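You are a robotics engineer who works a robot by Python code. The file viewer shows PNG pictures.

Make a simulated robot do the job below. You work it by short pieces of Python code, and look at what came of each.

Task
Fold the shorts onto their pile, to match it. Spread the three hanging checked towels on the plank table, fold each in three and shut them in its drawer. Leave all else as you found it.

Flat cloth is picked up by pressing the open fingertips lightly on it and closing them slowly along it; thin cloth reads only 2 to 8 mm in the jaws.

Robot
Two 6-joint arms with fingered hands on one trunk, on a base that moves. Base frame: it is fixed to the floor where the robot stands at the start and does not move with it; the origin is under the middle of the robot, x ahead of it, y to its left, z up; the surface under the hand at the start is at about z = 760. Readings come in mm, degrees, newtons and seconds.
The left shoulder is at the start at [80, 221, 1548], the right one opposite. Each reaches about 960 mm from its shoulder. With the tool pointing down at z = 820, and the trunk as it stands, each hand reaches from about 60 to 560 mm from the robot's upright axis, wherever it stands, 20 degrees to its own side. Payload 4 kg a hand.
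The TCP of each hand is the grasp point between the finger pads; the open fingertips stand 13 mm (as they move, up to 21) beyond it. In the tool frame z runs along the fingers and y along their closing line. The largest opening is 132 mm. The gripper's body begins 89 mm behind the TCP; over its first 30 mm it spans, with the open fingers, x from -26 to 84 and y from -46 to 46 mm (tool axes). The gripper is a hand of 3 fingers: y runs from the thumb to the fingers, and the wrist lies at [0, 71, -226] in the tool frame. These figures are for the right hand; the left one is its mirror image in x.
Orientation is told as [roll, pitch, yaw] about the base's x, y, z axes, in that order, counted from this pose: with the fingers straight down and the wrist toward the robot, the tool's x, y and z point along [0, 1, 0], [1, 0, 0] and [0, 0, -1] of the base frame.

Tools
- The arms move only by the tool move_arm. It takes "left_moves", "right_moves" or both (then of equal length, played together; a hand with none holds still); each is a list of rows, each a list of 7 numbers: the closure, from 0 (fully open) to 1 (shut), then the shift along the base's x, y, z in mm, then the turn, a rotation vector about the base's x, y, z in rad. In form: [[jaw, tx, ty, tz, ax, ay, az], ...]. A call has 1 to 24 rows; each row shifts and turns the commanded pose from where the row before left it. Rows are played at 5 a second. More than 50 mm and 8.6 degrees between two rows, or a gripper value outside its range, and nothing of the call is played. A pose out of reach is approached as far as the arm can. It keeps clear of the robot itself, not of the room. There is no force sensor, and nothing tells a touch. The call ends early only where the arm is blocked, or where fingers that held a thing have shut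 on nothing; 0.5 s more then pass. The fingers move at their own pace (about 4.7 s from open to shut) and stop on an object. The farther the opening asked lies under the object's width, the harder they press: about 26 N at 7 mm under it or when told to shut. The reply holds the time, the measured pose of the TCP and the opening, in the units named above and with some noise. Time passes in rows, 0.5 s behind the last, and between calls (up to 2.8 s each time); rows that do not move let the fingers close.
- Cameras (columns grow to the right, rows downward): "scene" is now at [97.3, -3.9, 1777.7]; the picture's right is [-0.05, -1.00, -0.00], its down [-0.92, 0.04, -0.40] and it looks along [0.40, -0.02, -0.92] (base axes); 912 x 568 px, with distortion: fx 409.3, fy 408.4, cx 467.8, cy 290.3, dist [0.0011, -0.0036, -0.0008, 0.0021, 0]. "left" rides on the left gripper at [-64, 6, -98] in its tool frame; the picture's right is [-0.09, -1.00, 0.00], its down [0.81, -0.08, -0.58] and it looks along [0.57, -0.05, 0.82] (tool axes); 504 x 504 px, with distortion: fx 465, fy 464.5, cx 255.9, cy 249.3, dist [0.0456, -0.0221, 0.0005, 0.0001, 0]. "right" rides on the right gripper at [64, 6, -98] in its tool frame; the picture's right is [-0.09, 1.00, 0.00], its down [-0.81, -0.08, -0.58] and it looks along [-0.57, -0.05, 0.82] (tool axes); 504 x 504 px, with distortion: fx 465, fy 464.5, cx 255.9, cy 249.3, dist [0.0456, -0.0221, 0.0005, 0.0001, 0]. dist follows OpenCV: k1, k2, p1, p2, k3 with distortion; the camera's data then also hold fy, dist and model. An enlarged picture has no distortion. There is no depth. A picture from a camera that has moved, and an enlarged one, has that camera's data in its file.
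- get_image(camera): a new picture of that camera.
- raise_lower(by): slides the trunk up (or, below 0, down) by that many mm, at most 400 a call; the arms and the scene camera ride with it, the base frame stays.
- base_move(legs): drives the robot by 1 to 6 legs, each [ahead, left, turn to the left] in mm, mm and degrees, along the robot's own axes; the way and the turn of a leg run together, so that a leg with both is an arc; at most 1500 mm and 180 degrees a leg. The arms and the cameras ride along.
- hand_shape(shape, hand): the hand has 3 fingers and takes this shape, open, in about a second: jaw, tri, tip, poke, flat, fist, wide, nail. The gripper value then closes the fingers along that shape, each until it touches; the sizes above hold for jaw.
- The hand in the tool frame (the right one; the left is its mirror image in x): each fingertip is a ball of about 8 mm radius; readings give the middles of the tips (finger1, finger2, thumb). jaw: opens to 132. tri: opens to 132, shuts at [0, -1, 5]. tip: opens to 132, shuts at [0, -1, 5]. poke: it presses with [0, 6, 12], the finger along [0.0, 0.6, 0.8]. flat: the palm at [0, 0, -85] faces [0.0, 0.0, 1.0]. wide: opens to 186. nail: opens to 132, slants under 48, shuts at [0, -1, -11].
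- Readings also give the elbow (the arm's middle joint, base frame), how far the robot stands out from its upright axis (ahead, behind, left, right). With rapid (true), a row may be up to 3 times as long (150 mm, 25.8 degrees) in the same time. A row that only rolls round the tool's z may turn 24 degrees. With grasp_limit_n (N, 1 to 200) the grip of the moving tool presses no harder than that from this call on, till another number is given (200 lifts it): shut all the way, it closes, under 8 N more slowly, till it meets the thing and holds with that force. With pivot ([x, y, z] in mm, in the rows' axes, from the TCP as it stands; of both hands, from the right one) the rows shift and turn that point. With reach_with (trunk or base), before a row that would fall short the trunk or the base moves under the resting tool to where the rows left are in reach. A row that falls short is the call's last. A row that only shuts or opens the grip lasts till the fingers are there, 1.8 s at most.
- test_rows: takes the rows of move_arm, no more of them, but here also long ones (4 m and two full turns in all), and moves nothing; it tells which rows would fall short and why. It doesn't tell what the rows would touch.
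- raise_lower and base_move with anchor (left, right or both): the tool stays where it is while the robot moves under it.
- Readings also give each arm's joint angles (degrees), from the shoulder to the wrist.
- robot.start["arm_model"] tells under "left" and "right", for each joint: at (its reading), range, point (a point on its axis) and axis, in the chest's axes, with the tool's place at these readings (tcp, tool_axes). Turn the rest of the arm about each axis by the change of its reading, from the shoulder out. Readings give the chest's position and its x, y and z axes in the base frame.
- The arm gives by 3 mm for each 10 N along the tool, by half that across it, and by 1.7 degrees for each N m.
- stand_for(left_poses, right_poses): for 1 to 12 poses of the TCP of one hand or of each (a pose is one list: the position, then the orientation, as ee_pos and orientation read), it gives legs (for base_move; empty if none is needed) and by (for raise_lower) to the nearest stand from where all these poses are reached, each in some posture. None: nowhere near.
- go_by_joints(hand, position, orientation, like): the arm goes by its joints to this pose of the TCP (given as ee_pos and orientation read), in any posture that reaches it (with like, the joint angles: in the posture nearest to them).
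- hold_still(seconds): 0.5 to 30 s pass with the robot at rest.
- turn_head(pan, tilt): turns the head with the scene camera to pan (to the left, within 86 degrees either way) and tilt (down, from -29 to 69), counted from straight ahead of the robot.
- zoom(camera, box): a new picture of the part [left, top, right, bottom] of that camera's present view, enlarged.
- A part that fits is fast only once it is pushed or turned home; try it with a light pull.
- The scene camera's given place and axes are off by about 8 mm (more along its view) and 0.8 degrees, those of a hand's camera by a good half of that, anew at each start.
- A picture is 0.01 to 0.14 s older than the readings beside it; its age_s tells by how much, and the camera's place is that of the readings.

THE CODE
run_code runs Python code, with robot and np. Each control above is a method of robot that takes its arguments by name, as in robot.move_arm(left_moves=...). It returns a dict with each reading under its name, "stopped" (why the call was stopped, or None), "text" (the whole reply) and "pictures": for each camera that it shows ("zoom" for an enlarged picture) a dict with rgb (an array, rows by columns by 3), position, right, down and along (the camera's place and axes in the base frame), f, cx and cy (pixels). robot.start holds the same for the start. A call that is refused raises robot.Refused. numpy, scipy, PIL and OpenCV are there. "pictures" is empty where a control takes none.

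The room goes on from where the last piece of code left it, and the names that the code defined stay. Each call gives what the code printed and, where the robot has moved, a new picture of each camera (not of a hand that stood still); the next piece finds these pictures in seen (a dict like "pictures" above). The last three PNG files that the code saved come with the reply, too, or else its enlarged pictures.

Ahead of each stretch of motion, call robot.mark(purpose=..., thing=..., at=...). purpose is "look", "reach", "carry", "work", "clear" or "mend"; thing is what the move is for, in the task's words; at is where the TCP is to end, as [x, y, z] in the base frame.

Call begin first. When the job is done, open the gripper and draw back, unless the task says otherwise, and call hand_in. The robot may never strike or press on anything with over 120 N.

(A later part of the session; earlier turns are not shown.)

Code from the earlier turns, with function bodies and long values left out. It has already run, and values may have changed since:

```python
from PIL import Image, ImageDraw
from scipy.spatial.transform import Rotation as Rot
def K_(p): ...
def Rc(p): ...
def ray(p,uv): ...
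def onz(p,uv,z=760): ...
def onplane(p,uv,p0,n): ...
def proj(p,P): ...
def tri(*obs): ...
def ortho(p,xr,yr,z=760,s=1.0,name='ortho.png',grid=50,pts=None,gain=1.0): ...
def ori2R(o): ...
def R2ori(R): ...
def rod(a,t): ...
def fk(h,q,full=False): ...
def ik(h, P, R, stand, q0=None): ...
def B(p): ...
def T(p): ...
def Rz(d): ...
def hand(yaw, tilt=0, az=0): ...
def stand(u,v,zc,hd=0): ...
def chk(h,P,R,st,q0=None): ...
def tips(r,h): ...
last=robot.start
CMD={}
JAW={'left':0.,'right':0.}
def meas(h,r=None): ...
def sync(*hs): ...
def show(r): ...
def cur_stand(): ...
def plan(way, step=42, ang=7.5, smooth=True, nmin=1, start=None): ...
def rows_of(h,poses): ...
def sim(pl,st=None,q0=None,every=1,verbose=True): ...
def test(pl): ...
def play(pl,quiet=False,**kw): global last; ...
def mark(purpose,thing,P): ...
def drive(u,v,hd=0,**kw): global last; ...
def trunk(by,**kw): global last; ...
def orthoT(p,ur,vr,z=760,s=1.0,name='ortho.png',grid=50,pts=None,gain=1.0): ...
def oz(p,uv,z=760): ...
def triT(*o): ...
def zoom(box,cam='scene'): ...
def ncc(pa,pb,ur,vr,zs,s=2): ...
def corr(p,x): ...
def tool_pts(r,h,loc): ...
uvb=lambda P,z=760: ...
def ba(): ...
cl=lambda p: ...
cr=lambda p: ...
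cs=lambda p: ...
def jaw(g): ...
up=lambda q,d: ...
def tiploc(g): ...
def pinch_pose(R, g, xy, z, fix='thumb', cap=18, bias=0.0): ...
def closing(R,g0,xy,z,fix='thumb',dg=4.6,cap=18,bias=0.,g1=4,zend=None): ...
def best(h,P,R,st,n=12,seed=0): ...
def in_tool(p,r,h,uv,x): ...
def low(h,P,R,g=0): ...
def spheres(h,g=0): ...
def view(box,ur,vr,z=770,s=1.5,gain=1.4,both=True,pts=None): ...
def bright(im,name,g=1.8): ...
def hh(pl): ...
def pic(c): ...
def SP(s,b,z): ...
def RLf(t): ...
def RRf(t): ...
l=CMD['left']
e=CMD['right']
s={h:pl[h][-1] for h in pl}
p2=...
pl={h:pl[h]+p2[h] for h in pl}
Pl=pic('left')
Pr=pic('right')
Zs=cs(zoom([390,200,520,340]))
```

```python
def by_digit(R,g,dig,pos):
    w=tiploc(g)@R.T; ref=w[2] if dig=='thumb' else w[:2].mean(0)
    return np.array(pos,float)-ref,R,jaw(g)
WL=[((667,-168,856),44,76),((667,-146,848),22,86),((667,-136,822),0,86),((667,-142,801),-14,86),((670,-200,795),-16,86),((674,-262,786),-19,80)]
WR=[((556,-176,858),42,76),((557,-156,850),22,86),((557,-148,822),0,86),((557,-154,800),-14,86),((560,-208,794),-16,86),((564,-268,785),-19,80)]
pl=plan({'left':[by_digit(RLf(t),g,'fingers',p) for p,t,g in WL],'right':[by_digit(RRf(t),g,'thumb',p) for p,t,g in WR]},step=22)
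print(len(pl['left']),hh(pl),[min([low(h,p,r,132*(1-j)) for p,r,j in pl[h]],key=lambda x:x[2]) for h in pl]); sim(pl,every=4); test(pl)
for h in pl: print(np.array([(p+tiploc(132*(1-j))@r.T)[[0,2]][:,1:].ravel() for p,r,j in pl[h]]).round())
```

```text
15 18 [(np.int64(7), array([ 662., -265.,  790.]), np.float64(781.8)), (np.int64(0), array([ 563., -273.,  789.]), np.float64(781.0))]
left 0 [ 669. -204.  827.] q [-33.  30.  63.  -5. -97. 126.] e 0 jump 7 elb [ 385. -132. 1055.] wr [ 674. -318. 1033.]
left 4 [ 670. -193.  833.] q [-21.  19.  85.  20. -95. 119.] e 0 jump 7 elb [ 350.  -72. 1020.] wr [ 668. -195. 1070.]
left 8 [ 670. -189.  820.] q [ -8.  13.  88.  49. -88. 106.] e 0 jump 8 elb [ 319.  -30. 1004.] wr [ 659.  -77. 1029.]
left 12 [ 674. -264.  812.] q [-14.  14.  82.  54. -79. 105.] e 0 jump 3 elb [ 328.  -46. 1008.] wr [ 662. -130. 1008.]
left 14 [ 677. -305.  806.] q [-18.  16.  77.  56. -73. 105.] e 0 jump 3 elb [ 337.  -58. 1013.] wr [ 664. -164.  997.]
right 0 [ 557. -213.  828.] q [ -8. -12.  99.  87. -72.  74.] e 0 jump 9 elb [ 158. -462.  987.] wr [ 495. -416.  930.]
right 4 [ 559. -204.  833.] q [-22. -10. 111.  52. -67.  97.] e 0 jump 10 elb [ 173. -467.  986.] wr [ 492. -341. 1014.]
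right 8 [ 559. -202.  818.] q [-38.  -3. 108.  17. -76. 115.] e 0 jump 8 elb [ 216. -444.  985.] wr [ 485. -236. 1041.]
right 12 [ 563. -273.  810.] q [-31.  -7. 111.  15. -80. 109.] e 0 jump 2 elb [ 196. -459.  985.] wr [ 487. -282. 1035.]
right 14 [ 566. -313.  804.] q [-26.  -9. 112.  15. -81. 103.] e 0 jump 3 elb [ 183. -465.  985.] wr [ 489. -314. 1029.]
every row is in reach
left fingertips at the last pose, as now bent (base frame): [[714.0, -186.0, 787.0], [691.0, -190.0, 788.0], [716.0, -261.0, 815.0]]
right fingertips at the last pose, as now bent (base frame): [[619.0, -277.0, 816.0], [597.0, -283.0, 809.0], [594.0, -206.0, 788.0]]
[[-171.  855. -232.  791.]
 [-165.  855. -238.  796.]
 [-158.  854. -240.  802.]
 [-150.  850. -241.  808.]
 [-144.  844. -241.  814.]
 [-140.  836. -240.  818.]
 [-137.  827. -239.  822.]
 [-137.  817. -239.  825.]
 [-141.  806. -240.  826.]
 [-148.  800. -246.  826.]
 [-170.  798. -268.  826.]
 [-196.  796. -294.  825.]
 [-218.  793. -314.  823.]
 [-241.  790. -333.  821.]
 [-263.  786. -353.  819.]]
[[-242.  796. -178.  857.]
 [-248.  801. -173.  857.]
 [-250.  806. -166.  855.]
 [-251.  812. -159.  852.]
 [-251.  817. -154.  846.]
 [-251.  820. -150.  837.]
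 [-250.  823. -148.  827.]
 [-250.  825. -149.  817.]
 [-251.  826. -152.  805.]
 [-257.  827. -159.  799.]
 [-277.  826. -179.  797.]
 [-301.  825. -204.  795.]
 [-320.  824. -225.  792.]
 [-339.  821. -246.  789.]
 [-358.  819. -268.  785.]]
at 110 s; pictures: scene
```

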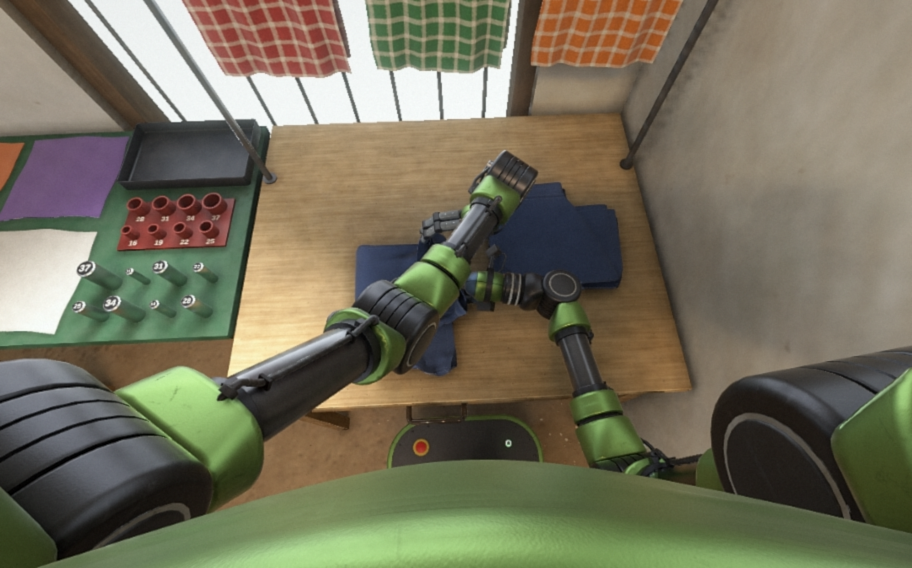

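```python
WL=[((667,-182,858),52,78),((667,-152,852),24,90),((667,-138,824),0,90),((667,-142,802),-14,86)]
WR=[((556,-192,860),50,78),((557,-164,854),24,90),((557,-150,824),0,90),((557,-154,801),-14,86)]
pl=plan({'left':[by_digit(RLf(t),g,'fingers',p) for p,t,g in WL],'right':[by_digit(RRf(t),g,'thumb',p) for p,t,g in WR]},step=14)
print(hh(pl),[min([low(h,p,r,132*(1-j)) for p,r,j in pl[h]],key=lambda x:x[2]) for h in pl])
mark('work','shorts',pl['left'][-1][0])
play(pl)
```

```text
19 [(np.int64(0), array([ 670., -235.,  792.]), np.float64(783.7)), (np.int64(11), array([ 547., -244.,  790.]), np.float64(781.3))]
t 112.5 stopped None | stand [ 124.1 -235.6] -0.1 chest 1361.2
  left P [ 670.6 -189.5  818.4] err [ 0.2  0.4 -0.9] rot 0.1 gap 87.8 q [ -6.  12.   0.  87.  53. -87. 104.]
     tips [[-11.9, 51.2, 5.5], [12.2, 51.0, 4.8], [-0.1, -51.6, 4.3]] z [800.7 801.4 826.7]
  right P [ 559.7 -201.8  817.2] err [0.5 1.8 0.1] rot 0.1 gap 86.8 q [-40.  -1.   0. 107.  13. -78. 117.]
     tips [[11.6, 50.7, 6.7], [-12.1, 51.2, 5.6], [0.2, -51.6, 4.1]] z [827.1 820.7 800.9]
at 112 s; pictures: scene, right, left
```

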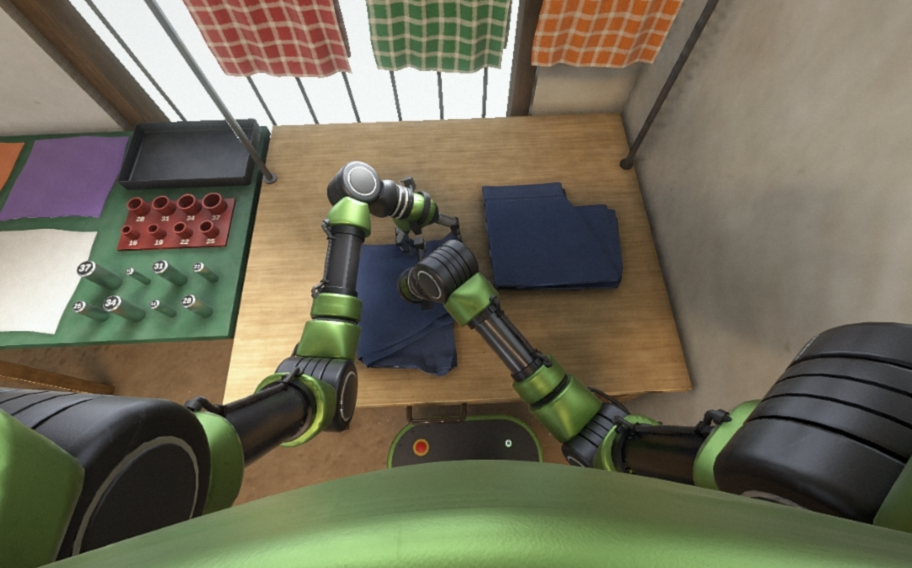

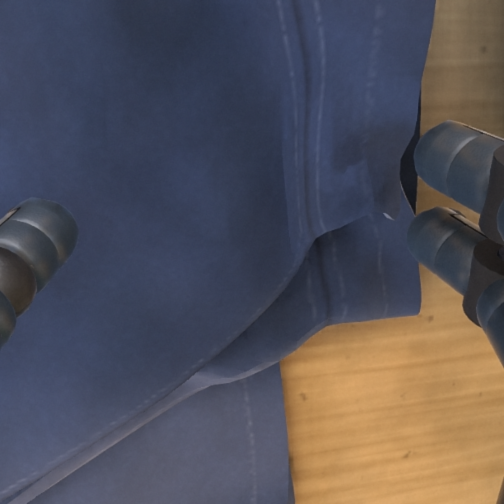

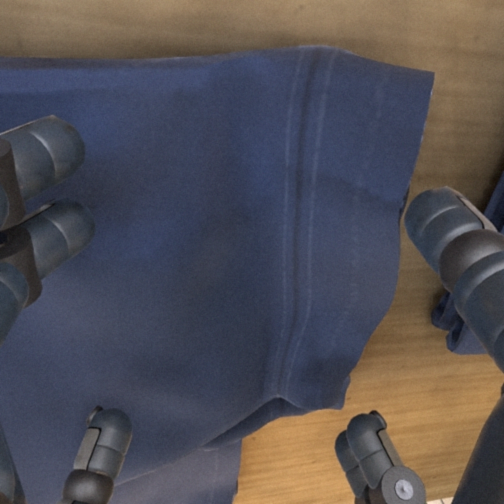

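```python
Pl=pic('left');Pr=pic('right')
print('waist far corner',oz(Pl,(433,72),772),'waist near',oz(Pr,(420,314),770),oz(Pr,(400,220),774),'hem',oz(Pr,(285,430),768))
mark('clear','shorts',(670,-190,950))
trunk(140)
Zc=view([290,190,620,420],(330,780),(-400,160),z=775,both=False)
```

```text
waist far corner [ 702.4 -262.9  772. ] waist near [ 507.2 -284.5  770. ] [ 548.5 -270.6  774. ] hem [ 460.2 -227.   768. ]
t 114.6 stopped None | stand [ 124.1 -235.5] -0.1 chest 1499.3
  left P [ 670.1 -189.   957.6] err [0. 0. 0.] rot 0.0 gap 87.8 q [ -6.  12.   0.  87.  53. -88. 104.]
     tips [[-11.9, 51.2, 5.5], [12.2, 51.0, 4.8], [-0.1, -51.6, 4.3]] z [940.  940.7 965.8]
  right P [ 559.4 -201.6  956. ] err [0. 0. 0.] rot 0.0 gap 86.8 q [-40.  -1.   0. 107.  13. -78. 117.]
     tips [[11.6, 50.7, 6.7], [-12.1, 51.2, 5.6], [0.2, -51.6, 4.1]] z [965.9 959.5 939.7]
at 115 s; pictures: scene, right, left, o1.png
```

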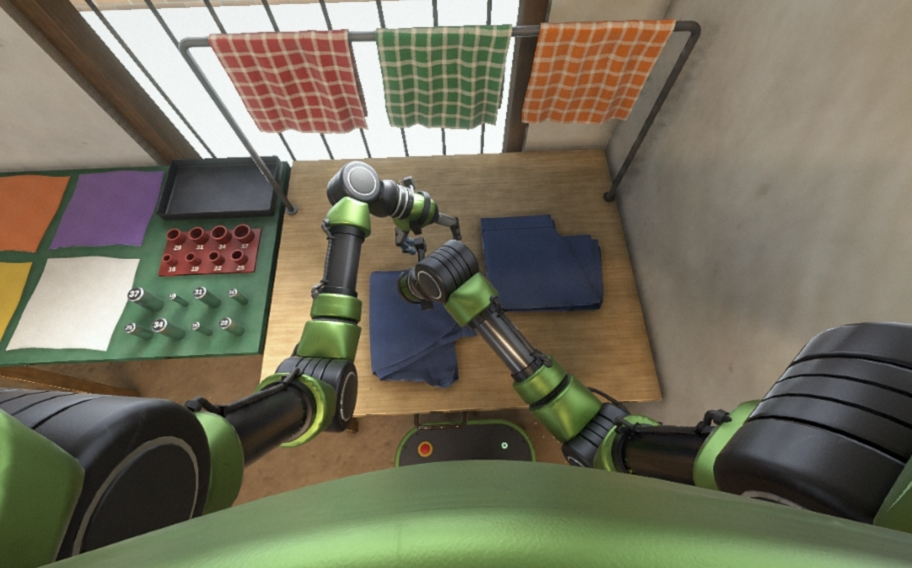

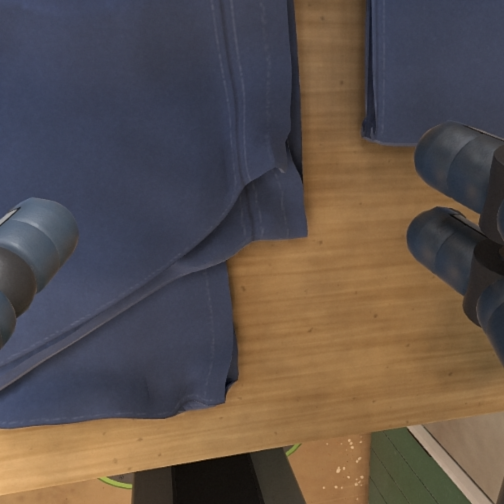

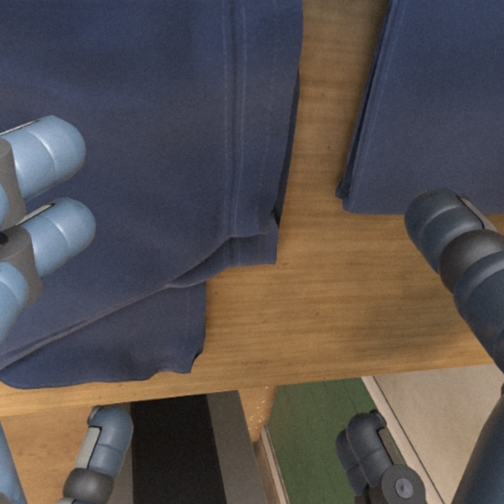

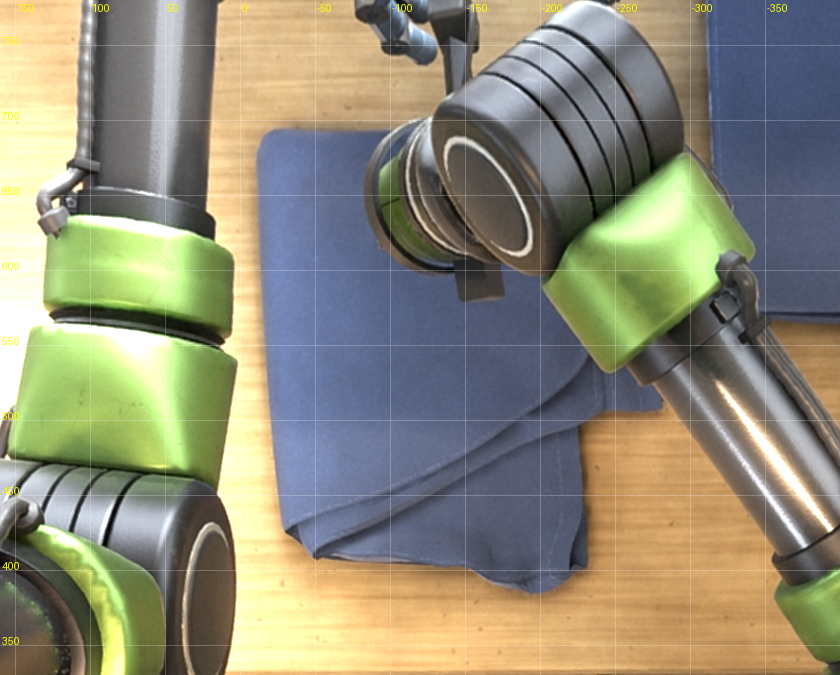

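```python
RL4=hand(-86.3,0); RR4=hand(-86.3,0)
fL=(665,-58); fR=(465,-71)
aL=pinch_pose(RL4,42,fL,763,fix='fingers',bias=5.5); aR=pinch_pose(RR4,42,fR,763,fix='fingers',bias=5.5)
for q in(aL,aR): print(q[0],(q[0]+tiploc(42)@q[1].T).ravel())
pl=plan({'left':[((665,-135,930),hand(45,8,0),jaw(70)),((655,-85,890),hand(0,22,0),jaw(55)),((660,-50,850),hand(-45,14,0),jaw(42)),up(aL,45)],
         'right':[((510,-190,925),hand(-86,12,-20),jaw(70)),((470,-150,885),hand(-86,8,0),jaw(55)),((464,-85,848),hand(-86,3,0),jaw(42)),up(aR,45)]},ang=8.2)
print(len(pl['left']),hh(pl)); sim(pl,every=4); test(pl)
```

```text
[663.1 -28.9 775.5] [677.  -57.2 773.7 653.  -58.8 773.7 661.2   0.4 768.3]
[463.1 -41.9 775.5] [477.  -70.2 773.7 453.  -71.8 773.7 461.2 -12.6 768.3]
23 24
left 0 [ 670. -181.  954.] q [ -6.  13.  86.  51. -92.  97.] e 0 jump 6 elb [ 325.  -28. 1144.] wr [ 666.  -66. 1162.]
left 4 [ 666. -147.  937.] q [  -7.   16.   82.   39. -109.   71.] e 0 jump 7 elb [ 341.  -33. 1150.] wr [ 682.  -78. 1163.]
left 7 [ 662. -121.  920.] q [  -9.   14.   83.   25. -115.   47.] e 2 jump 9 elb [ 330.  -34. 1146.] wr [ 670.  -86. 1153.]
left 8 [ 660. -111.  913.] q [  -9.   13.   84.   20. -115.   38.] e 4 jump 9 elb [ 320.  -33. 1142.] wr [ 660.  -87. 1146.]
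left 9 [ 658. -102.  906.] q [  -9.   11.   85.   14. -115.   29.] e 3 jump 9 elb [ 311.  -32. 1140.] wr [ 651.  -86. 1140.]
left 12 [655. -79. 884.] q [  -9.    9.   84.   -1. -113.    3.] e 0 jump 8 elb [ 298.  -30. 1136.] wr [ 637.  -84. 1120.]
left 16 [659. -54. 855.] q [ -10.   12.   75.  -21. -108.  -29.] e 0 jump 7 elb [ 316.  -35. 1141.] wr [ 651.  -96. 1087.]
left 20 [662. -36. 831.] q [ -8.  14.  69. -31. -95. -60.] e 0 jump 8 elb [ 327.  -32. 1145.] wr [ 658.  -80. 1063.]
left 22 [663. -29. 821.] q [ -7.  15.  65. -33. -88. -76.] e 0 jump 8 elb [ 334.  -31. 1147.] wr [ 663.  -71. 1053.]
right 0 [ 551. -201.  952.] q [-39.  -2. 108.  15. -77. 117.] e 0 jump 2 elb [ 218. -442. 1124.] wr [ 481. -226. 1177.]
right 4 [ 520. -194.  933.] q [-39.  -5. 108.  22. -75. 119.] e 0 jump 2 elb [ 203. -454. 1123.] wr [ 470. -240. 1160.]
right 8 [ 488. -176.  908.] q [-41.  -7. 105.  26. -69. 121.] e 0 jump 2 elb [ 193. -463. 1123.] wr [ 451. -236. 1133.]
right 12 [ 469. -142.  879.] q [-46.  -6.  99.  28. -63. 123.] e 0 jump 2 elb [ 201. -456. 1123.] wr [ 442. -211. 1104.]
right 16 [464. -93. 852.] q [-50.   1.  87.  29. -59. 126.] e 0 jump 3 elb [ 230. -421. 1126.] wr [ 452. -162. 1078.]
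right 20 [463. -56. 830.] q [-53.   9.  75.  26. -57. 130.] e 0 jump 3 elb [ 259. -378. 1136.] wr [ 459. -109. 1060.]
right 22 [463. -42. 821.] q [-55.  13.  68.  25. -56. 132.] e 0 jump 3 elb [ 271. -355. 1144.] wr [ 463.  -84. 1053.]
left hand would fall short: row 9 (row 9: joint 5 at its end (1 is at the shoulder); short by 12.0 mm and 8.0 degrees; another posture of the arm reaches the last pose; with reach_with the robot looks for a place from which the rows are in reach)
right hand would fall short: row 19, 20, 21, 22, 23 (row 19: the arm would meet the other arm; short by 11.0 mm and 1.0 degrees; another posture of the arm reaches the last pose; with reach_with the robot looks for a place from which the rows are in reach)
left fingertips at the last pose, as now bent (base frame): [[660.0, -3.0, 821.0], [684.0, 1.0, 822.0], [653.0, 100.0, 810.0]]
right fingertips at the last pose, as now bent (base frame): [[486.0, -35.0, 821.0], [463.0, -40.0, 821.0], [456.0, 63.0, 812.0]]
at 115 s; pictures: scene
```

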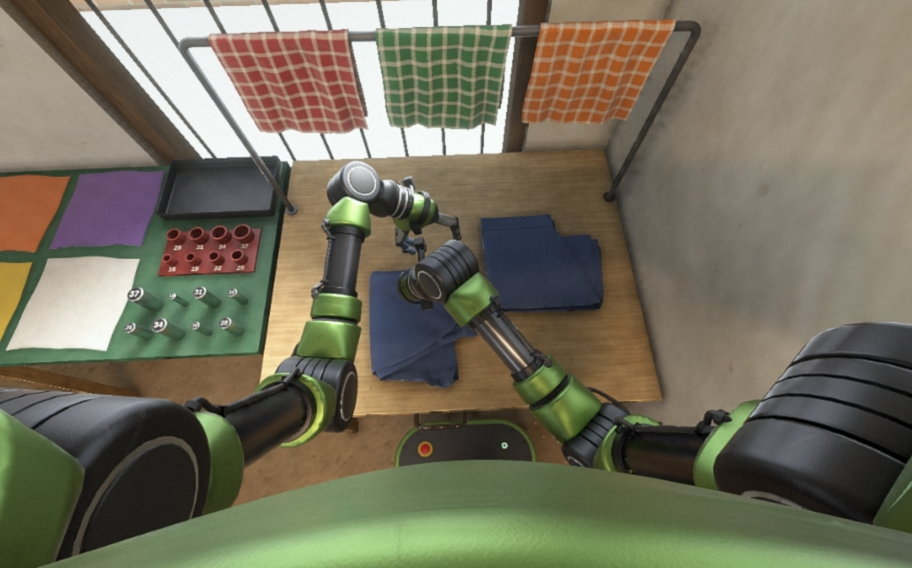

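```python
def segd(a,b,c,d):
    t=np.linspace(0,1,25)[:,None]; return np.linalg.norm((a+t*(b-a))[:,None]-(c+t*(d-c))[None],axis=2).min()
def aa(pl,st=None,q0=None):
    st=st or cur_stand(); q={h:np.array((q0 or {}).get(h,last[h+'_joint angles']),float) for h in('left','right')}; out=[];worst=0;q6=0
    for i in range(len(pl['left'])):
        E={}
        for h in q:
            q[h],e,el,wr=chk(h,pl[h][i][0],pl[h][i][1],st,q[h]); E[h]=(el,wr); worst=max(worst,e); q6=max(q6,abs(q[h][5]))
        out.append(segd(*E['left'],*E['right']))
    print('arm-arm min',round(min(out)),'at',int(np.argmin(out)),'ik err',round(worst,1),'max q6',round(q6)); return q
RR4=hand(-86.3,8,3.7)
aR=pinch_pose(RR4,42,fR,763,fix='fingers',bias=5.5)
st=stand(120,-95,1499); d=np.array([-4,140,0.])
s1={h:(CMD[h][0]+d,CMD[h][1],JAW[h]) for h in CMD}
W={'left':[((665,-40,920),hand(45,14,0),jaw(70)),((655,-35,880),hand(0,27,0),jaw(55)),((660,-30,845),hand(-45,16,0),jaw(42)),up(aL,45)],
   'right':[((510,-80,920),hand(-86,12,-20),jaw(70)),((472,-80,880),hand(-86,10,0),jaw(55)),((464,-60,845),hand(-86,9,0),jaw(42)),up(aR,45)]}
pl=plan({h:W[h]+[{'left':aL,'right':aR}[h]] for h in W},ang=8.2,start=s1)
print(hh(pl)); q=aa(pl,st)
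```

```text
21
arm-arm min 122 at 22 ik err 0.0 max q6 108
at 115 s; pictures: none, as the robot has not moved
```

```python
mark('reach','shorts',up(aL,35)[0])
drive(120,-95)
W['left'][-1]=up(aL,35);W['right'][-1]=up(aR,35)
pl=plan(W,ang=8.2); test(pl)
play(pl)
for h in('left','right'):
    q={'left':aL,'right':aR}[h]
    orthoT(pic(h),(q[0][0]-70,q[0][0]+70),(-120,40),z=772,s=3,name='o_%s.png'%h,grid=20,gain=1.3,pts=q[0]+tiploc(42)@q[1].T)
```

```text
t 116.5 stopped None | stand [115.2 -97.5] -0.1 chest 1499.2
  left P [666.3 -45.1 958. ] err [0. 0. 0.] rot 0.0 gap 87.8 q [ -6.  12.   0.  88.  53. -88. 104.]
     tips [[-11.9, 51.2, 5.5], [12.2, 51.0, 4.8], [-0.1, -51.6, 4.3]] z [940.3 941.  966.3]
  right P [555.8 -57.8 956.8] err [0. 0. 0.] rot 0.0 gap 87.0 q [-40.  -1.   0. 107.  13. -78. 117.]
     tips [[11.6, 50.7, 6.7], [-12.1, 51.2, 5.6], [0.2, -51.6, 4.1]] z [966.7 960.3 940.5]
every row is in reach
left fingertips at the last pose, as now bent (base frame): [[660.0, -5.0, 811.0], [683.0, 0.0, 812.0], [653.0, 98.0, 800.0]]
right fingertips at the last pose, as now bent (base frame): [[486.0, -36.0, 814.0], [463.0, -41.0, 811.0], [455.0, 61.0, 800.0]]
t 121.9 stopped None | stand [115.2 -97.7] -0.1 chest 1499.2
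  left P [662.7 -31.2 810.9] err [-0.4 -2.3  0.4] rot 0.1 gap 42.4 q [-23.  24.   0.  50. -29. -91. -59.]
     tips [[-11.7, 29.0, 4.9], [11.9, 29.0, 4.4], [0.1, -29.5, 3.2]] z [809.4 809.8 804.3]
  right P [461.7 -44.  811.4] err [-0.7 -2.1  0.1] rot 0.3 gap 42.2 q [-45.  -6.   0.  90.  22. -58. 120.]
     tips [[12.4, 29.5, 7.0], [-11.7, 29.1, 5.9], [-0.8, -30.1, 3.7]] z [810.4 808.1 803.4]
at 122 s; pictures: scene, right, left, o_left.png, o_right.png
```

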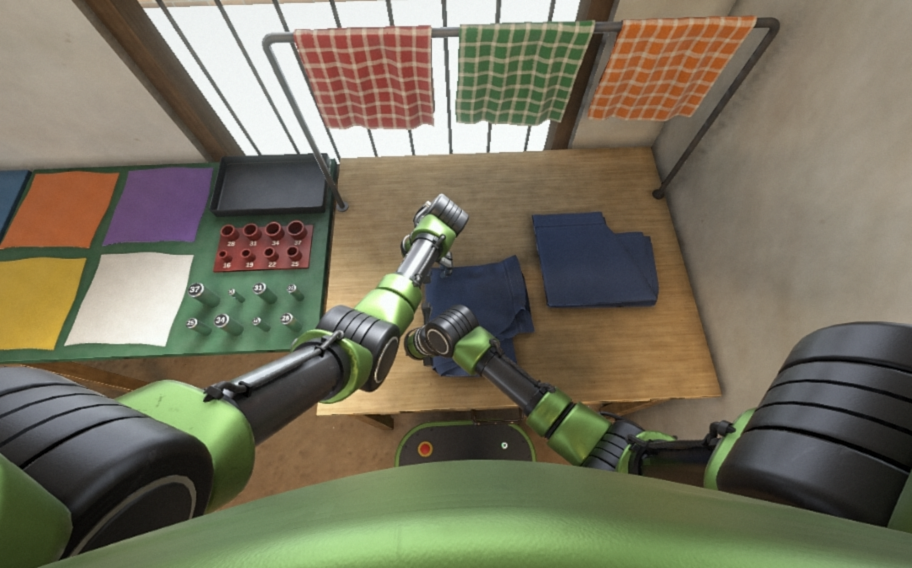

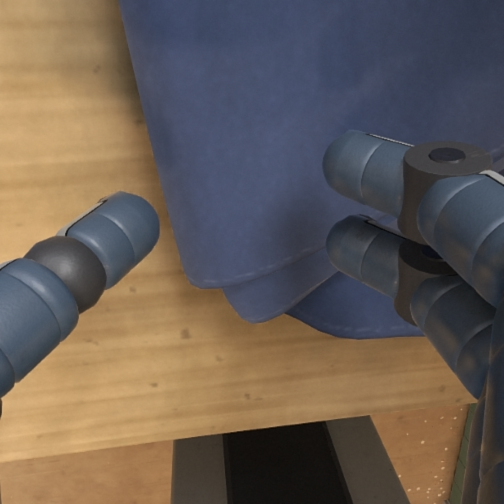

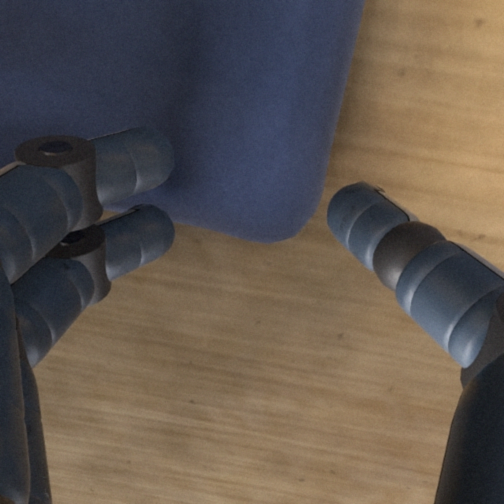

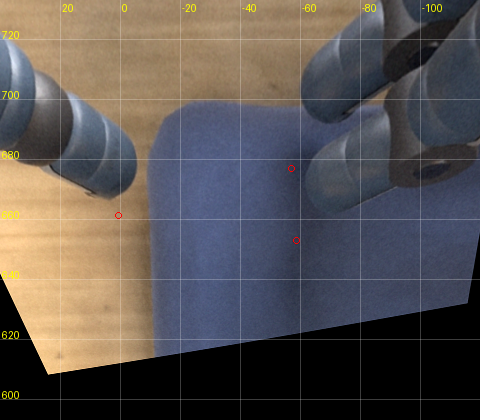

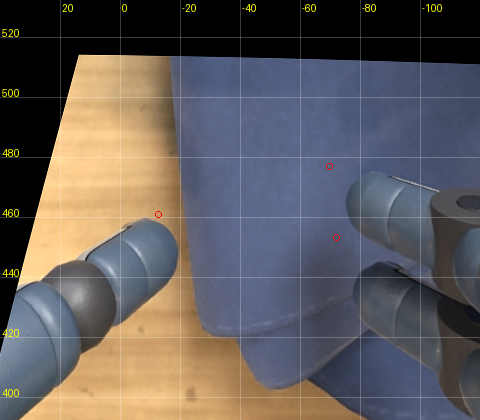

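```python
fL=(665,-55); fR=(463,-68)
aL=pinch_pose(RL4,44,fL,763.5,fix='fingers',bias=5.5); aR=pinch_pose(RR4,44,fR,763.5,fix='fingers',bias=5.5)
play(plan({'left':[aL],'right':[aR]},step=10))
V6={h:pic(h) for h in('left','right')}
play({'left':closing(RL4,44,fL,763.5,fix='fingers',bias=5.5,zend=762,cap=14),'right':closing(RR4,44,fR,763.5,fix='fingers',bias=5.5,zend=762,cap=14)})
Image.fromarray(np.hstack([V6['right']['rgb'],V6['left']['rgb']])).save('o1.png')
```

```text
t 123.3 stopped None | stand [115.2 -97.7] -0.1 chest 1499.5
  left P [663.  -27.4 777.9] err [-0.1 -2.5  1.9] rot 0.1 gap 44.6 q [-23.  28.   0.  37. -30. -83. -55.]
     tips [[-12.0, 29.9, 5.3], [12.1, 30.1, 5.2], [-0.1, -30.0, 3.8]] z [776.1 776.2 770.7]
  right P [460.4 -39.7 778.8] err [ 0.  -1.8  2. ] rot 0.2 gap 43.9 q [-46.  -5.   0.  82.  24. -52. 118.]
     tips [[11.6, 29.9, 5.5], [-12.0, 30.0, 4.7], [-0.8, -30.1, 3.7]] z [779.2 776.7 770.8]
t 125.6 stopped None | stand [115.2 -97.6] -0.1 chest 1499.3
  left P [664.6 -45.2 777.1] err [ 0.2 -0.9  2.6] rot 0.2 gap 17.9 q [-21.  26.   0.  41. -24. -80. -58.]
     tips [[-12.4, 12.3, 3.3], [12.3, 13.3, 3.1], [-0.2, -9.2, 1.0]] z [776.9 777.4 773.9]
  right P [462.9 -56.4 779.1] err [1.3 0.9 3.8] rot 0.4 gap 15.4 q [-46.  -4.   0.  82.  18. -56. 122.]
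     tips [[12.4, 11.9, 3.8], [-12.3, 13.5, 3.5], [0.0, -7.8, -0.8]] z [780.  777.2 778. ]
at 126 s; pictures: scene, right, left, o1.png
```

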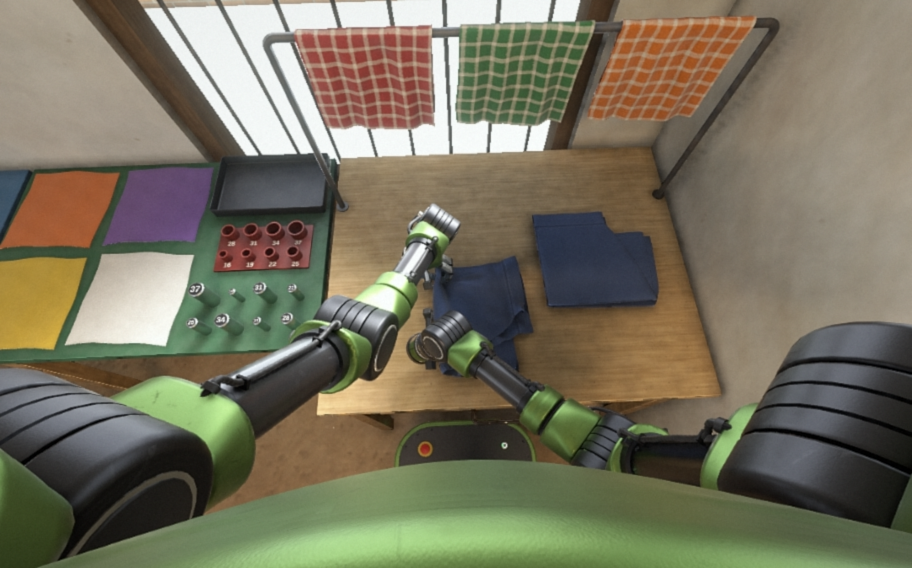

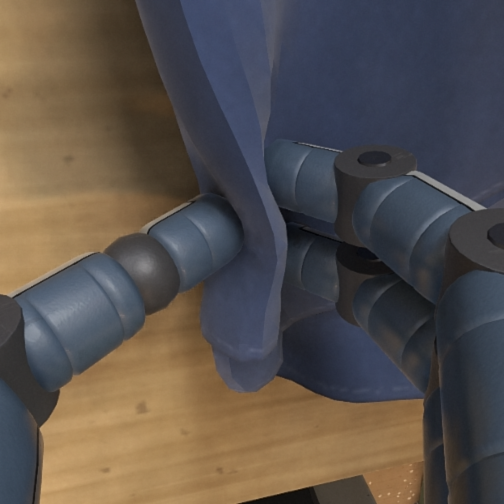

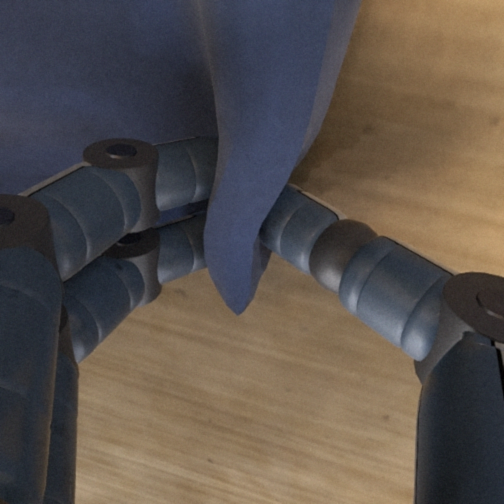

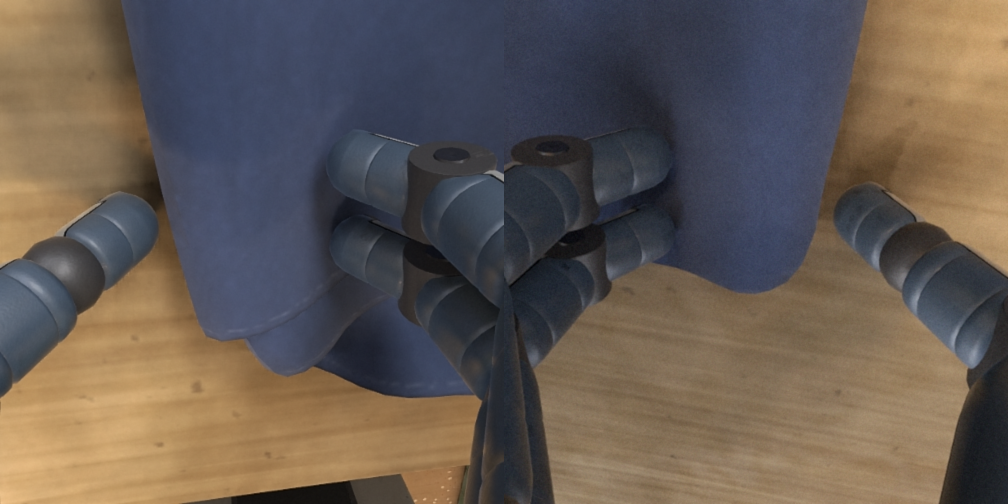

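```python
HS=101.2
def pair(M,psi,t,lean=8,hs=None):
    hs=hs or HS; d=Rz(psi+89.5)@np.array([hs,0,0]); M=np.array(M,float)
    Rl=Rz(psi)@hand(0,t,0); Rr=Rz(psi)@hand(0,t,0)@rod([0,1,0],np.radians(-lean))
    return (M+d,Rl,1),(M-d,Rr,1)
def pairs(L):
    ps=[pair(*x) for x in L]; return {'left':[p[0] for p in ps],'right':[p[1] for p in ps]}
t0=pair((563.5,-51,778),-86.3,14); print(t0[0][0],t0[1][0],[np.degrees(Rot.from_matrix(t0[i][1]@CMD[h][1].T).magnitude()) for i,h in enumerate(('left','right'))])
pA=plan(pairs([((563,-65,820),-86,16),((563,-115,900),-78,24),((565,-165,968),-62,34)]),step=34)
q=aa(pA); print(hh(pA)); test(pA)
d=np.array([0,-205,85.]); st=stand(115,-303,1584)
s1={h:(pA[h][-1][0]+d,pA[h][-1][1],1) for h in pA}
pB=plan(pairs([((660,-415,1062),-28,44),((790,-440,1062),0,50),((828,-443,1050),2.2,50)]),start=s1,step=36)
q=aa(pB,st,q); print(hh(pB)); sim(pB,st,q,every=20)
s1={h:pB[h][-1] for h in pB}
pC=plan(pairs([((808,-443,1008),2.2,50),((700,-443,905),2.2,50),((625,-443,838),2.2,50),((597,-443,822),2.2,50)]),start=s1,step=30)
q2=aa(pC,st,q); sim(pC,st,q,every=4); print([low(h,*pC[h][-1][:2],g=16) for h in pC])
```

```text
[664.5 -45.4 778. ] [462.5 -56.6 778. ] [np.float64(8.890788706306062e-16), np.float64(15.999999999999996)]
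arm-arm min 86 at 3 ik err 0.0 max q6 113
19
every row is in reach
left fingertips at the last pose, as now bent (base frame): [[661.0, -58.0, 973.0], [682.0, -45.0, 972.0], [660.0, -35.0, 963.0]]
right fingertips at the last pose, as now bent (base frame): [[514.0, -160.0, 970.0], [494.0, -173.0, 973.0], [493.0, -150.0, 964.0]]
arm-arm min 145 at 0 ik err 0.0 max q6 114
18
left 0 [ 664. -323. 1056.] q [ -23.   13.   92.   -3. -108.  -33.] e 0 jump 63 elb [ 303. -129. 1227.] wr [ 616. -261. 1280.]
left 10 [ 825. -342. 1050.] q [-28.  31.  60.  -5. -82.  30.] e 0 jump 11 elb [ 391. -186. 1282.] wr [ 695. -345. 1249.]
right 0 [ 502. -440. 1056.] q [ -29.   -7.  115.    4. -114.   91.] e 0 jump 87 elb [ 187. -526. 1208.] wr [ 480. -361. 1278.]
right 10 [ 831. -544. 1050.] q [ -1.  20.  76.  -6. -87.   4.] e 0 jump 10 elb [ 357. -521. 1246.] wr [ 701. -516. 1248.]
arm-arm min 171 at 0 ik err 0.0 max q6 83
left 0 [ 813. -342. 1022.] q [-28.  29.  57.  -5. -78.  31.] e 0 jump 4 elb [ 383. -185. 1277.] wr [ 683. -345. 1221.]
left 4 [ 733. -342.  936.] q [-33.  20.  58.  -6. -70.  37.] e 0 jump 3 elb [ 328. -169. 1244.] wr [ 602. -345. 1135.]
left 8 [ 644. -342.  855.] q [-39.  12.  54.  -8. -59.  45.] e 0 jump 3 elb [ 283. -156. 1226.] wr [ 513. -345. 1054.]
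left 10 [ 594. -342.  822.] q [-44.   9.  52.  -9. -54.  51.] e 0 jump 3 elb [ 262. -150. 1220.] wr [ 464. -345. 1021.]
right 0 [ 819. -544. 1022.] q [ -1.  18.  74.  -6. -83.   4.] e 0 jump 4 elb [ 346. -521. 1241.] wr [ 689. -516. 1220.]
right 4 [ 739. -544.  936.] q [ -1.   7.  75.  -6. -73.   6.] e 0 jump 3 elb [ 275. -522. 1217.] wr [ 609. -516. 1133.]
right 8 [ 650. -544.  855.] q [ -1.  -3.  72.  -7. -60.   8.] e 0 jump 4 elb [ 213. -523. 1208.] wr [ 520. -516. 1052.]
right 10 [ 600. -544.  822.] q [ -1.  -7.  70.  -7. -54.   9.] e 0 jump 3 elb [ 182. -523. 1208.] wr [ 470. -516. 1020.]
[(np.int64(2), array([ 535., -344.,  817.]), np.float64(803.8)), (np.int64(2), array([ 541., -541.,  817.]), np.float64(803.6))]
at 126 s; pictures: scene
```

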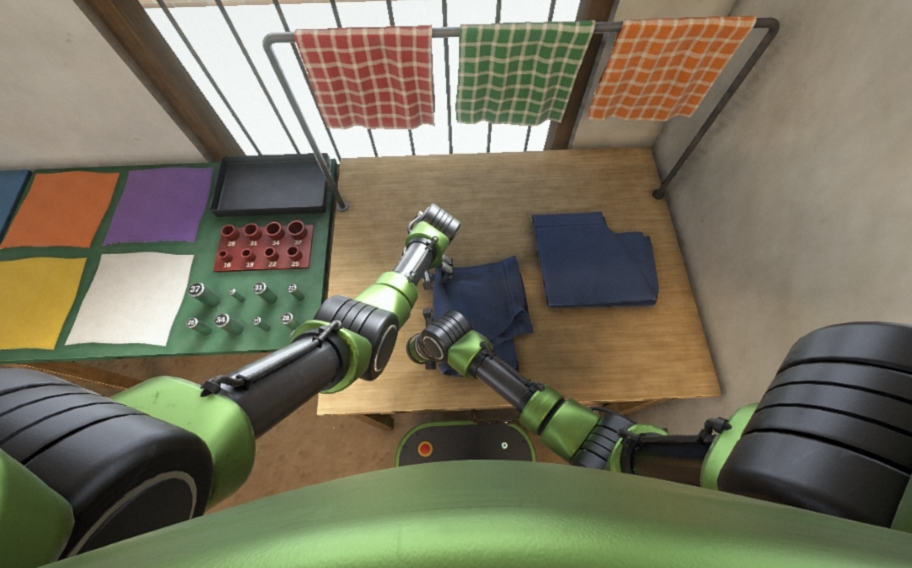

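```python
def pair(M,psi,t,lean=8,hs=None):
    hs=hs or HS; d=Rz(psi+89.5)@np.array([hs,0,0]); M=np.array(M,float)
    Rl=Rz(psi)@hand(0,t,0); Rr=Rz(psi)@hand(0,t,0)@rod([0,1,0],np.radians(lean))
    return (M+d,Rl,1),(M-d,Rr,1)
t0=pair((563.5,-51,778),-86.3,14); print([round(np.degrees(Rot.from_matrix(t0[i][1]@CMD[h][1].T).magnitude()),1) for i,h in enumerate(('left','right'))])
pA=plan(pairs([((563,-65,820),-85,16),((563,-115,900),-76,24),((565,-160,968),-62,36)]),step=30)
q=aa(pA); print(hh(pA)); test(pA)
mark('carry','shorts',(597,-342,822))
play(pA)
```

```text
[np.float64(0.0), np.float64(0.0)]
arm-arm min 121 at 2 ik err 0.0 max q6 108
47
every row is in reach
left fingertips at the last pose, as now bent (base frame): [[661.0, -53.0, 973.0], [681.0, -40.0, 973.0], [660.0, -31.0, 963.0]]
right fingertips at the last pose, as now bent (base frame): [[513.0, -153.0, 973.0], [495.0, -169.0, 971.0], [493.0, -145.0, 964.0]]
t 127.9 stopped None | stand [115.2 -97.7] -0.1 chest 1499.2
  left P [ 654.6 -115.5  968.2] err [-0.2 -2.2  0.2] rot 0.2 gap 15.0 q [ -22.   12.    0.   93.   -3. -108.  -41.]
     tips [[-12.3, 11.8, 4.1], [12.3, 13.3, 3.1], [-0.6, -7.3, -0.2]] z [971.8 973.5 964.1]
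  right P [ 475.7 -208.8  968.2] err [ 0.5 -2.1  0.2] rot 0.3 gap 12.7 q [ -37.  -17.    0.  123.    4. -100.   95.]
     tips [[12.8, 12.0, 4.6], [-11.6, 11.8, 4.0], [-0.4, -8.0, 0.2]] z [973.  970.6 963.3]
at 128 s; pictures: scene, right, left
```

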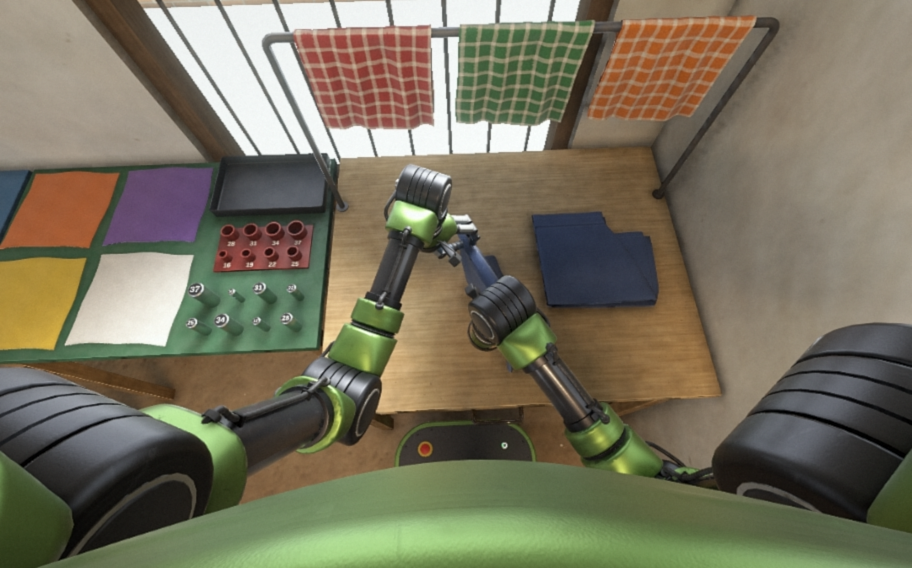

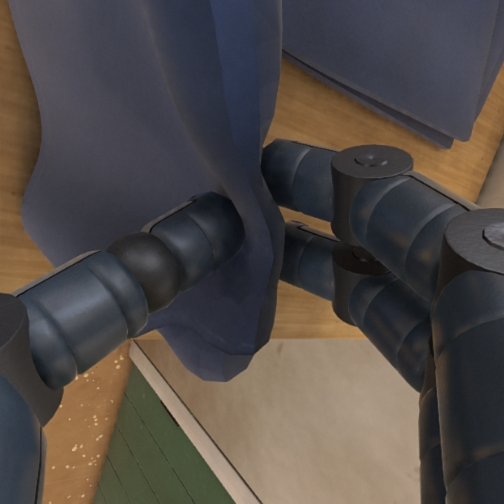

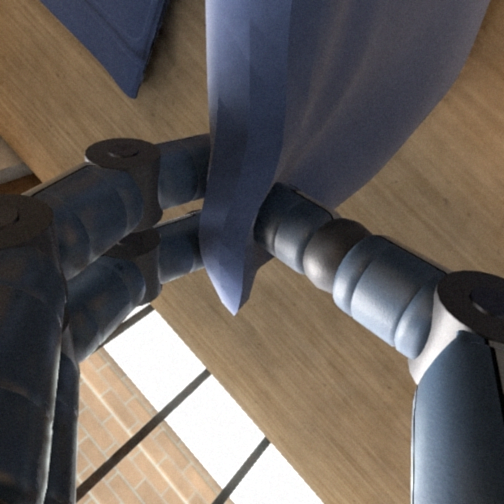

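```python
trunk(86); drive(115,-303)
pB=plan(pairs([((660,-415,1066),-28,46),((790,-440,1066),0,50),((826,-443,1060),2.2,50)]),step=36)
q=aa(pB); test(pB)
play(pB)
Zc=view([380,100,700,340],(500,900),(-660,-260),z=792,s=2,both=True)
```

```text
t 130.9 stopped None | stand [115.2 -97.7] -0.1 chest 1585.3
  left P [ 654.4 -116.  1053.7] err [0. 0. 0.] rot 0.0 gap 15.0 q [ -22.   12.    0.   93.   -3. -108.  -41.]
     tips [[-12.3, 11.8, 4.1], [12.3, 13.3, 3.1], [-0.6, -7.3, -0.2]] z [1057.3 1059.  1049.6]
  right P [ 475.2 -208.9 1053.3] err [0. 0. 0.] rot 0.0 gap 12.7 q [ -37.  -17.    0.  123.    3. -100.   95.]
     tips [[12.8, 12.0, 4.6], [-11.6, 11.8, 4.0], [-0.4, -8.0, 0.2]] z [1058.  1055.7 1048.4]
t 132.8 stopped None | stand [ 118.2 -302.7] 0.2 chest 1585.2
  left P [ 655.2 -316.3 1054.1] err [0. 0. 0.] rot 0.0 gap 15.0 q [ -22.   12.    0.   93.   -3. -108.  -41.]
     tips [[-12.3, 11.8, 4.1], [12.3, 13.3, 3.1], [-0.6, -7.3, -0.2]] z [1057.8 1059.4 1050. ]
  right P [ 475.9 -409.9 1054.2] err [0. 0. 0.] rot 0.0 gap 12.7 q [ -37.  -17.    0.  123.    3. -100.   95.]
     tips [[12.8, 12.0, 4.6], [-11.6, 11.8, 4.0], [-0.4, -8.0, 0.2]] z [1059.  1056.7 1049.3]
arm-arm min 197 at 0 ik err 0.0 max q6 107
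every row is in reach
left fingertips at the last pose, as now bent (base frame): [[871.0, -255.0, 1067.0], [868.0, -231.0, 1067.0], [853.0, -245.0, 1054.0]]
right fingertips at the last pose, as now bent (base frame): [[896.0, -431.0, 1067.0], [902.0, -454.0, 1065.0], [883.0, -446.0, 1053.0]]
t 135.8 stopped None | stand [ 118.  -305.5] -0.0 chest 1585.2
  left P [ 823.3 -346.  1059.5] err [ 0.3 -4.1 -0.5] rot 0.3 gap 14.2 q [-28.  30.   0.  64.  -5. -85.  31.]
     tips [[-12.3, 11.8, 4.1], [12.4, 13.5, 4.7], [-0.6, -7.3, -0.2]] z [1065.9 1066.7 1054.1]
  right P [ 829.3 -548.8 1059.2] err [ 0.3 -4.7 -0.8] rot 0.4 gap 12.2 q [  7.  20.   0.  79.   7. -90. -14.]
     tips [[12.8, 12.0, 4.6], [-11.5, 10.7, 4.2], [-0.3, -6.4, 0.0]] z [1066.5 1063.6 1054.3]
at 136 s; pictures: scene, right, left, o1.png, o2.png
```

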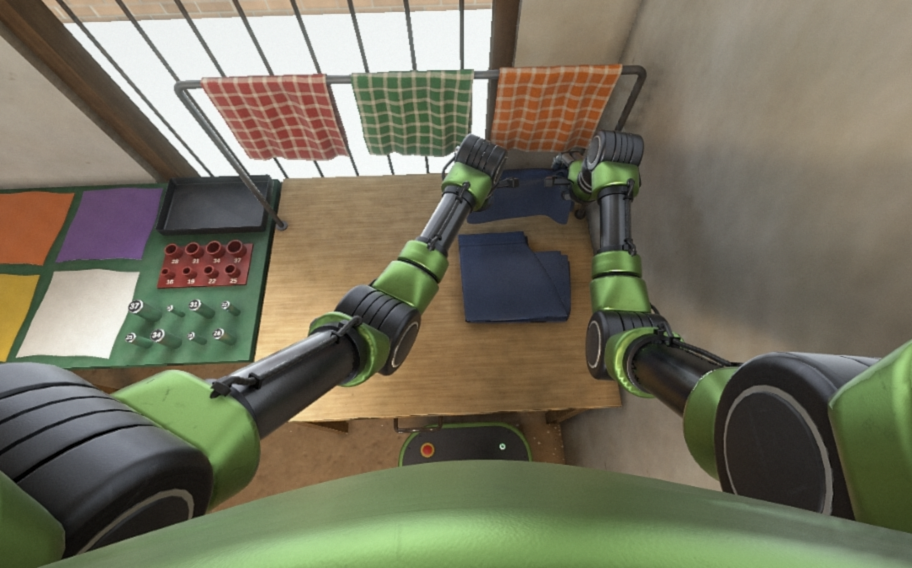

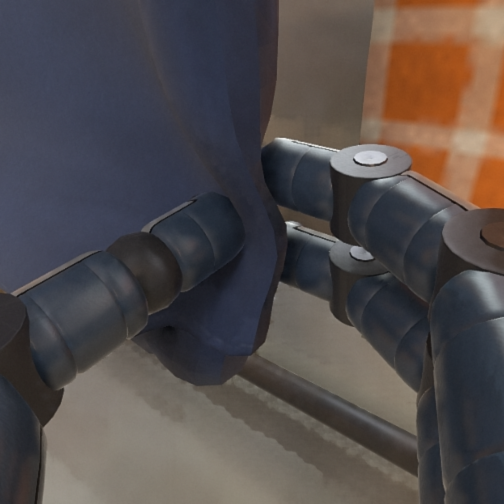

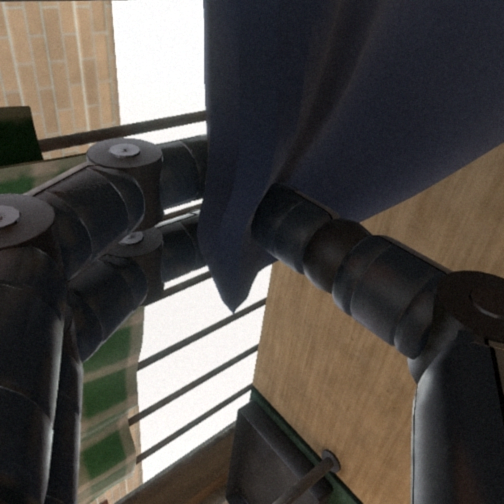

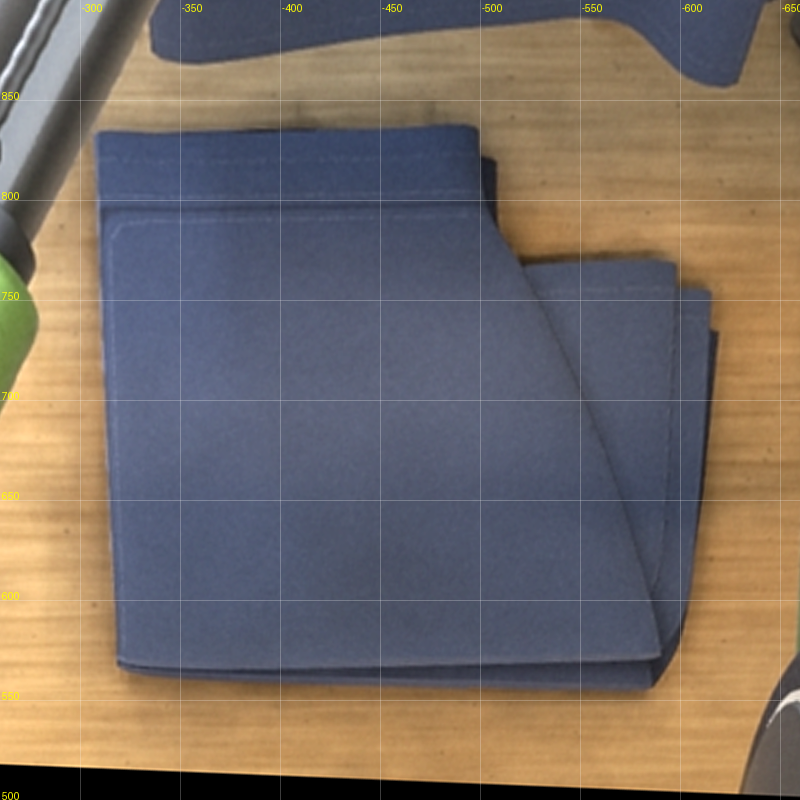

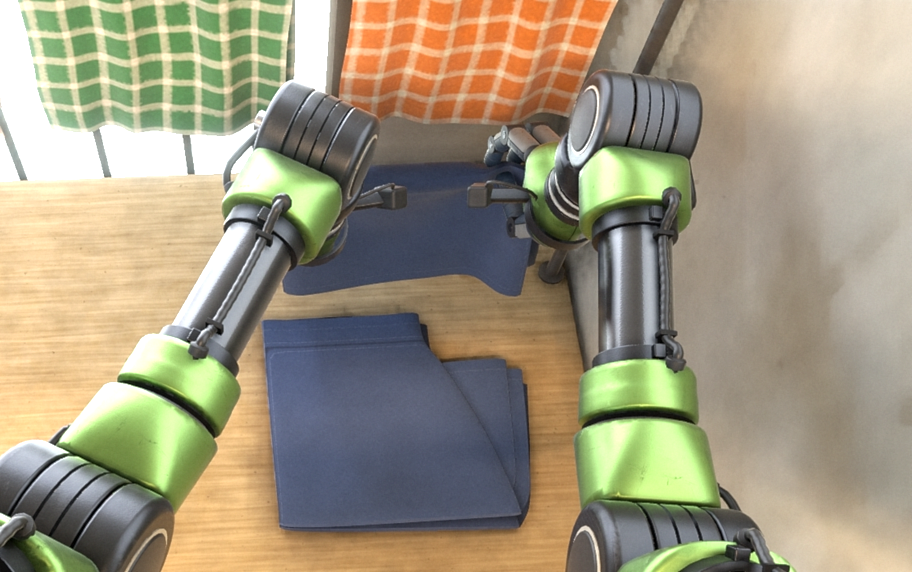

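```python
def resync(*hs):
    for h in hs or('left','right'): CMD[h]=(meas(h)[0],CMD[h][1])
resync()
pC=plan(pairs([((810,-442,1018),2.2,50),((760,-442,965),2.2,50),((700,-442,908),2.2,50),((640,-442,852),2.2,50)]),step=26)
mark('carry','shorts',(597,-342,822))
play(pC)
Zc=view([400,170,680,380],(500,900),(-660,-260),z=800,s=2,both=True)
```

```text
t 139.4 stopped None | stand [ 117.9 -305.4] -0.0 chest 1585.3
  left P [ 636.8 -339.9  852.5] err [-0.2  1.   0.5] rot 0.3 gap 14.2 q [-40.  11.   0.  56.  -8. -59.  46.]
     tips [[-12.3, 11.8, 4.1], [12.4, 13.5, 4.7], [-0.6, -7.3, -0.2]] z [858.9 859.7 847.1]
  right P [ 642.3 -542.3  852.9] err [-0.7  0.9  0.9] rot 0.3 gap 12.2 q [ 10.  -3.   0.  73.   9. -61. -21.]
     tips [[12.8, 12.0, 4.6], [-11.5, 10.7, 4.2], [-0.3, -6.4, 0.0]] z [860.2 857.4 848. ]
at 139 s; pictures: scene, right, left, o1.png, o2.png
```

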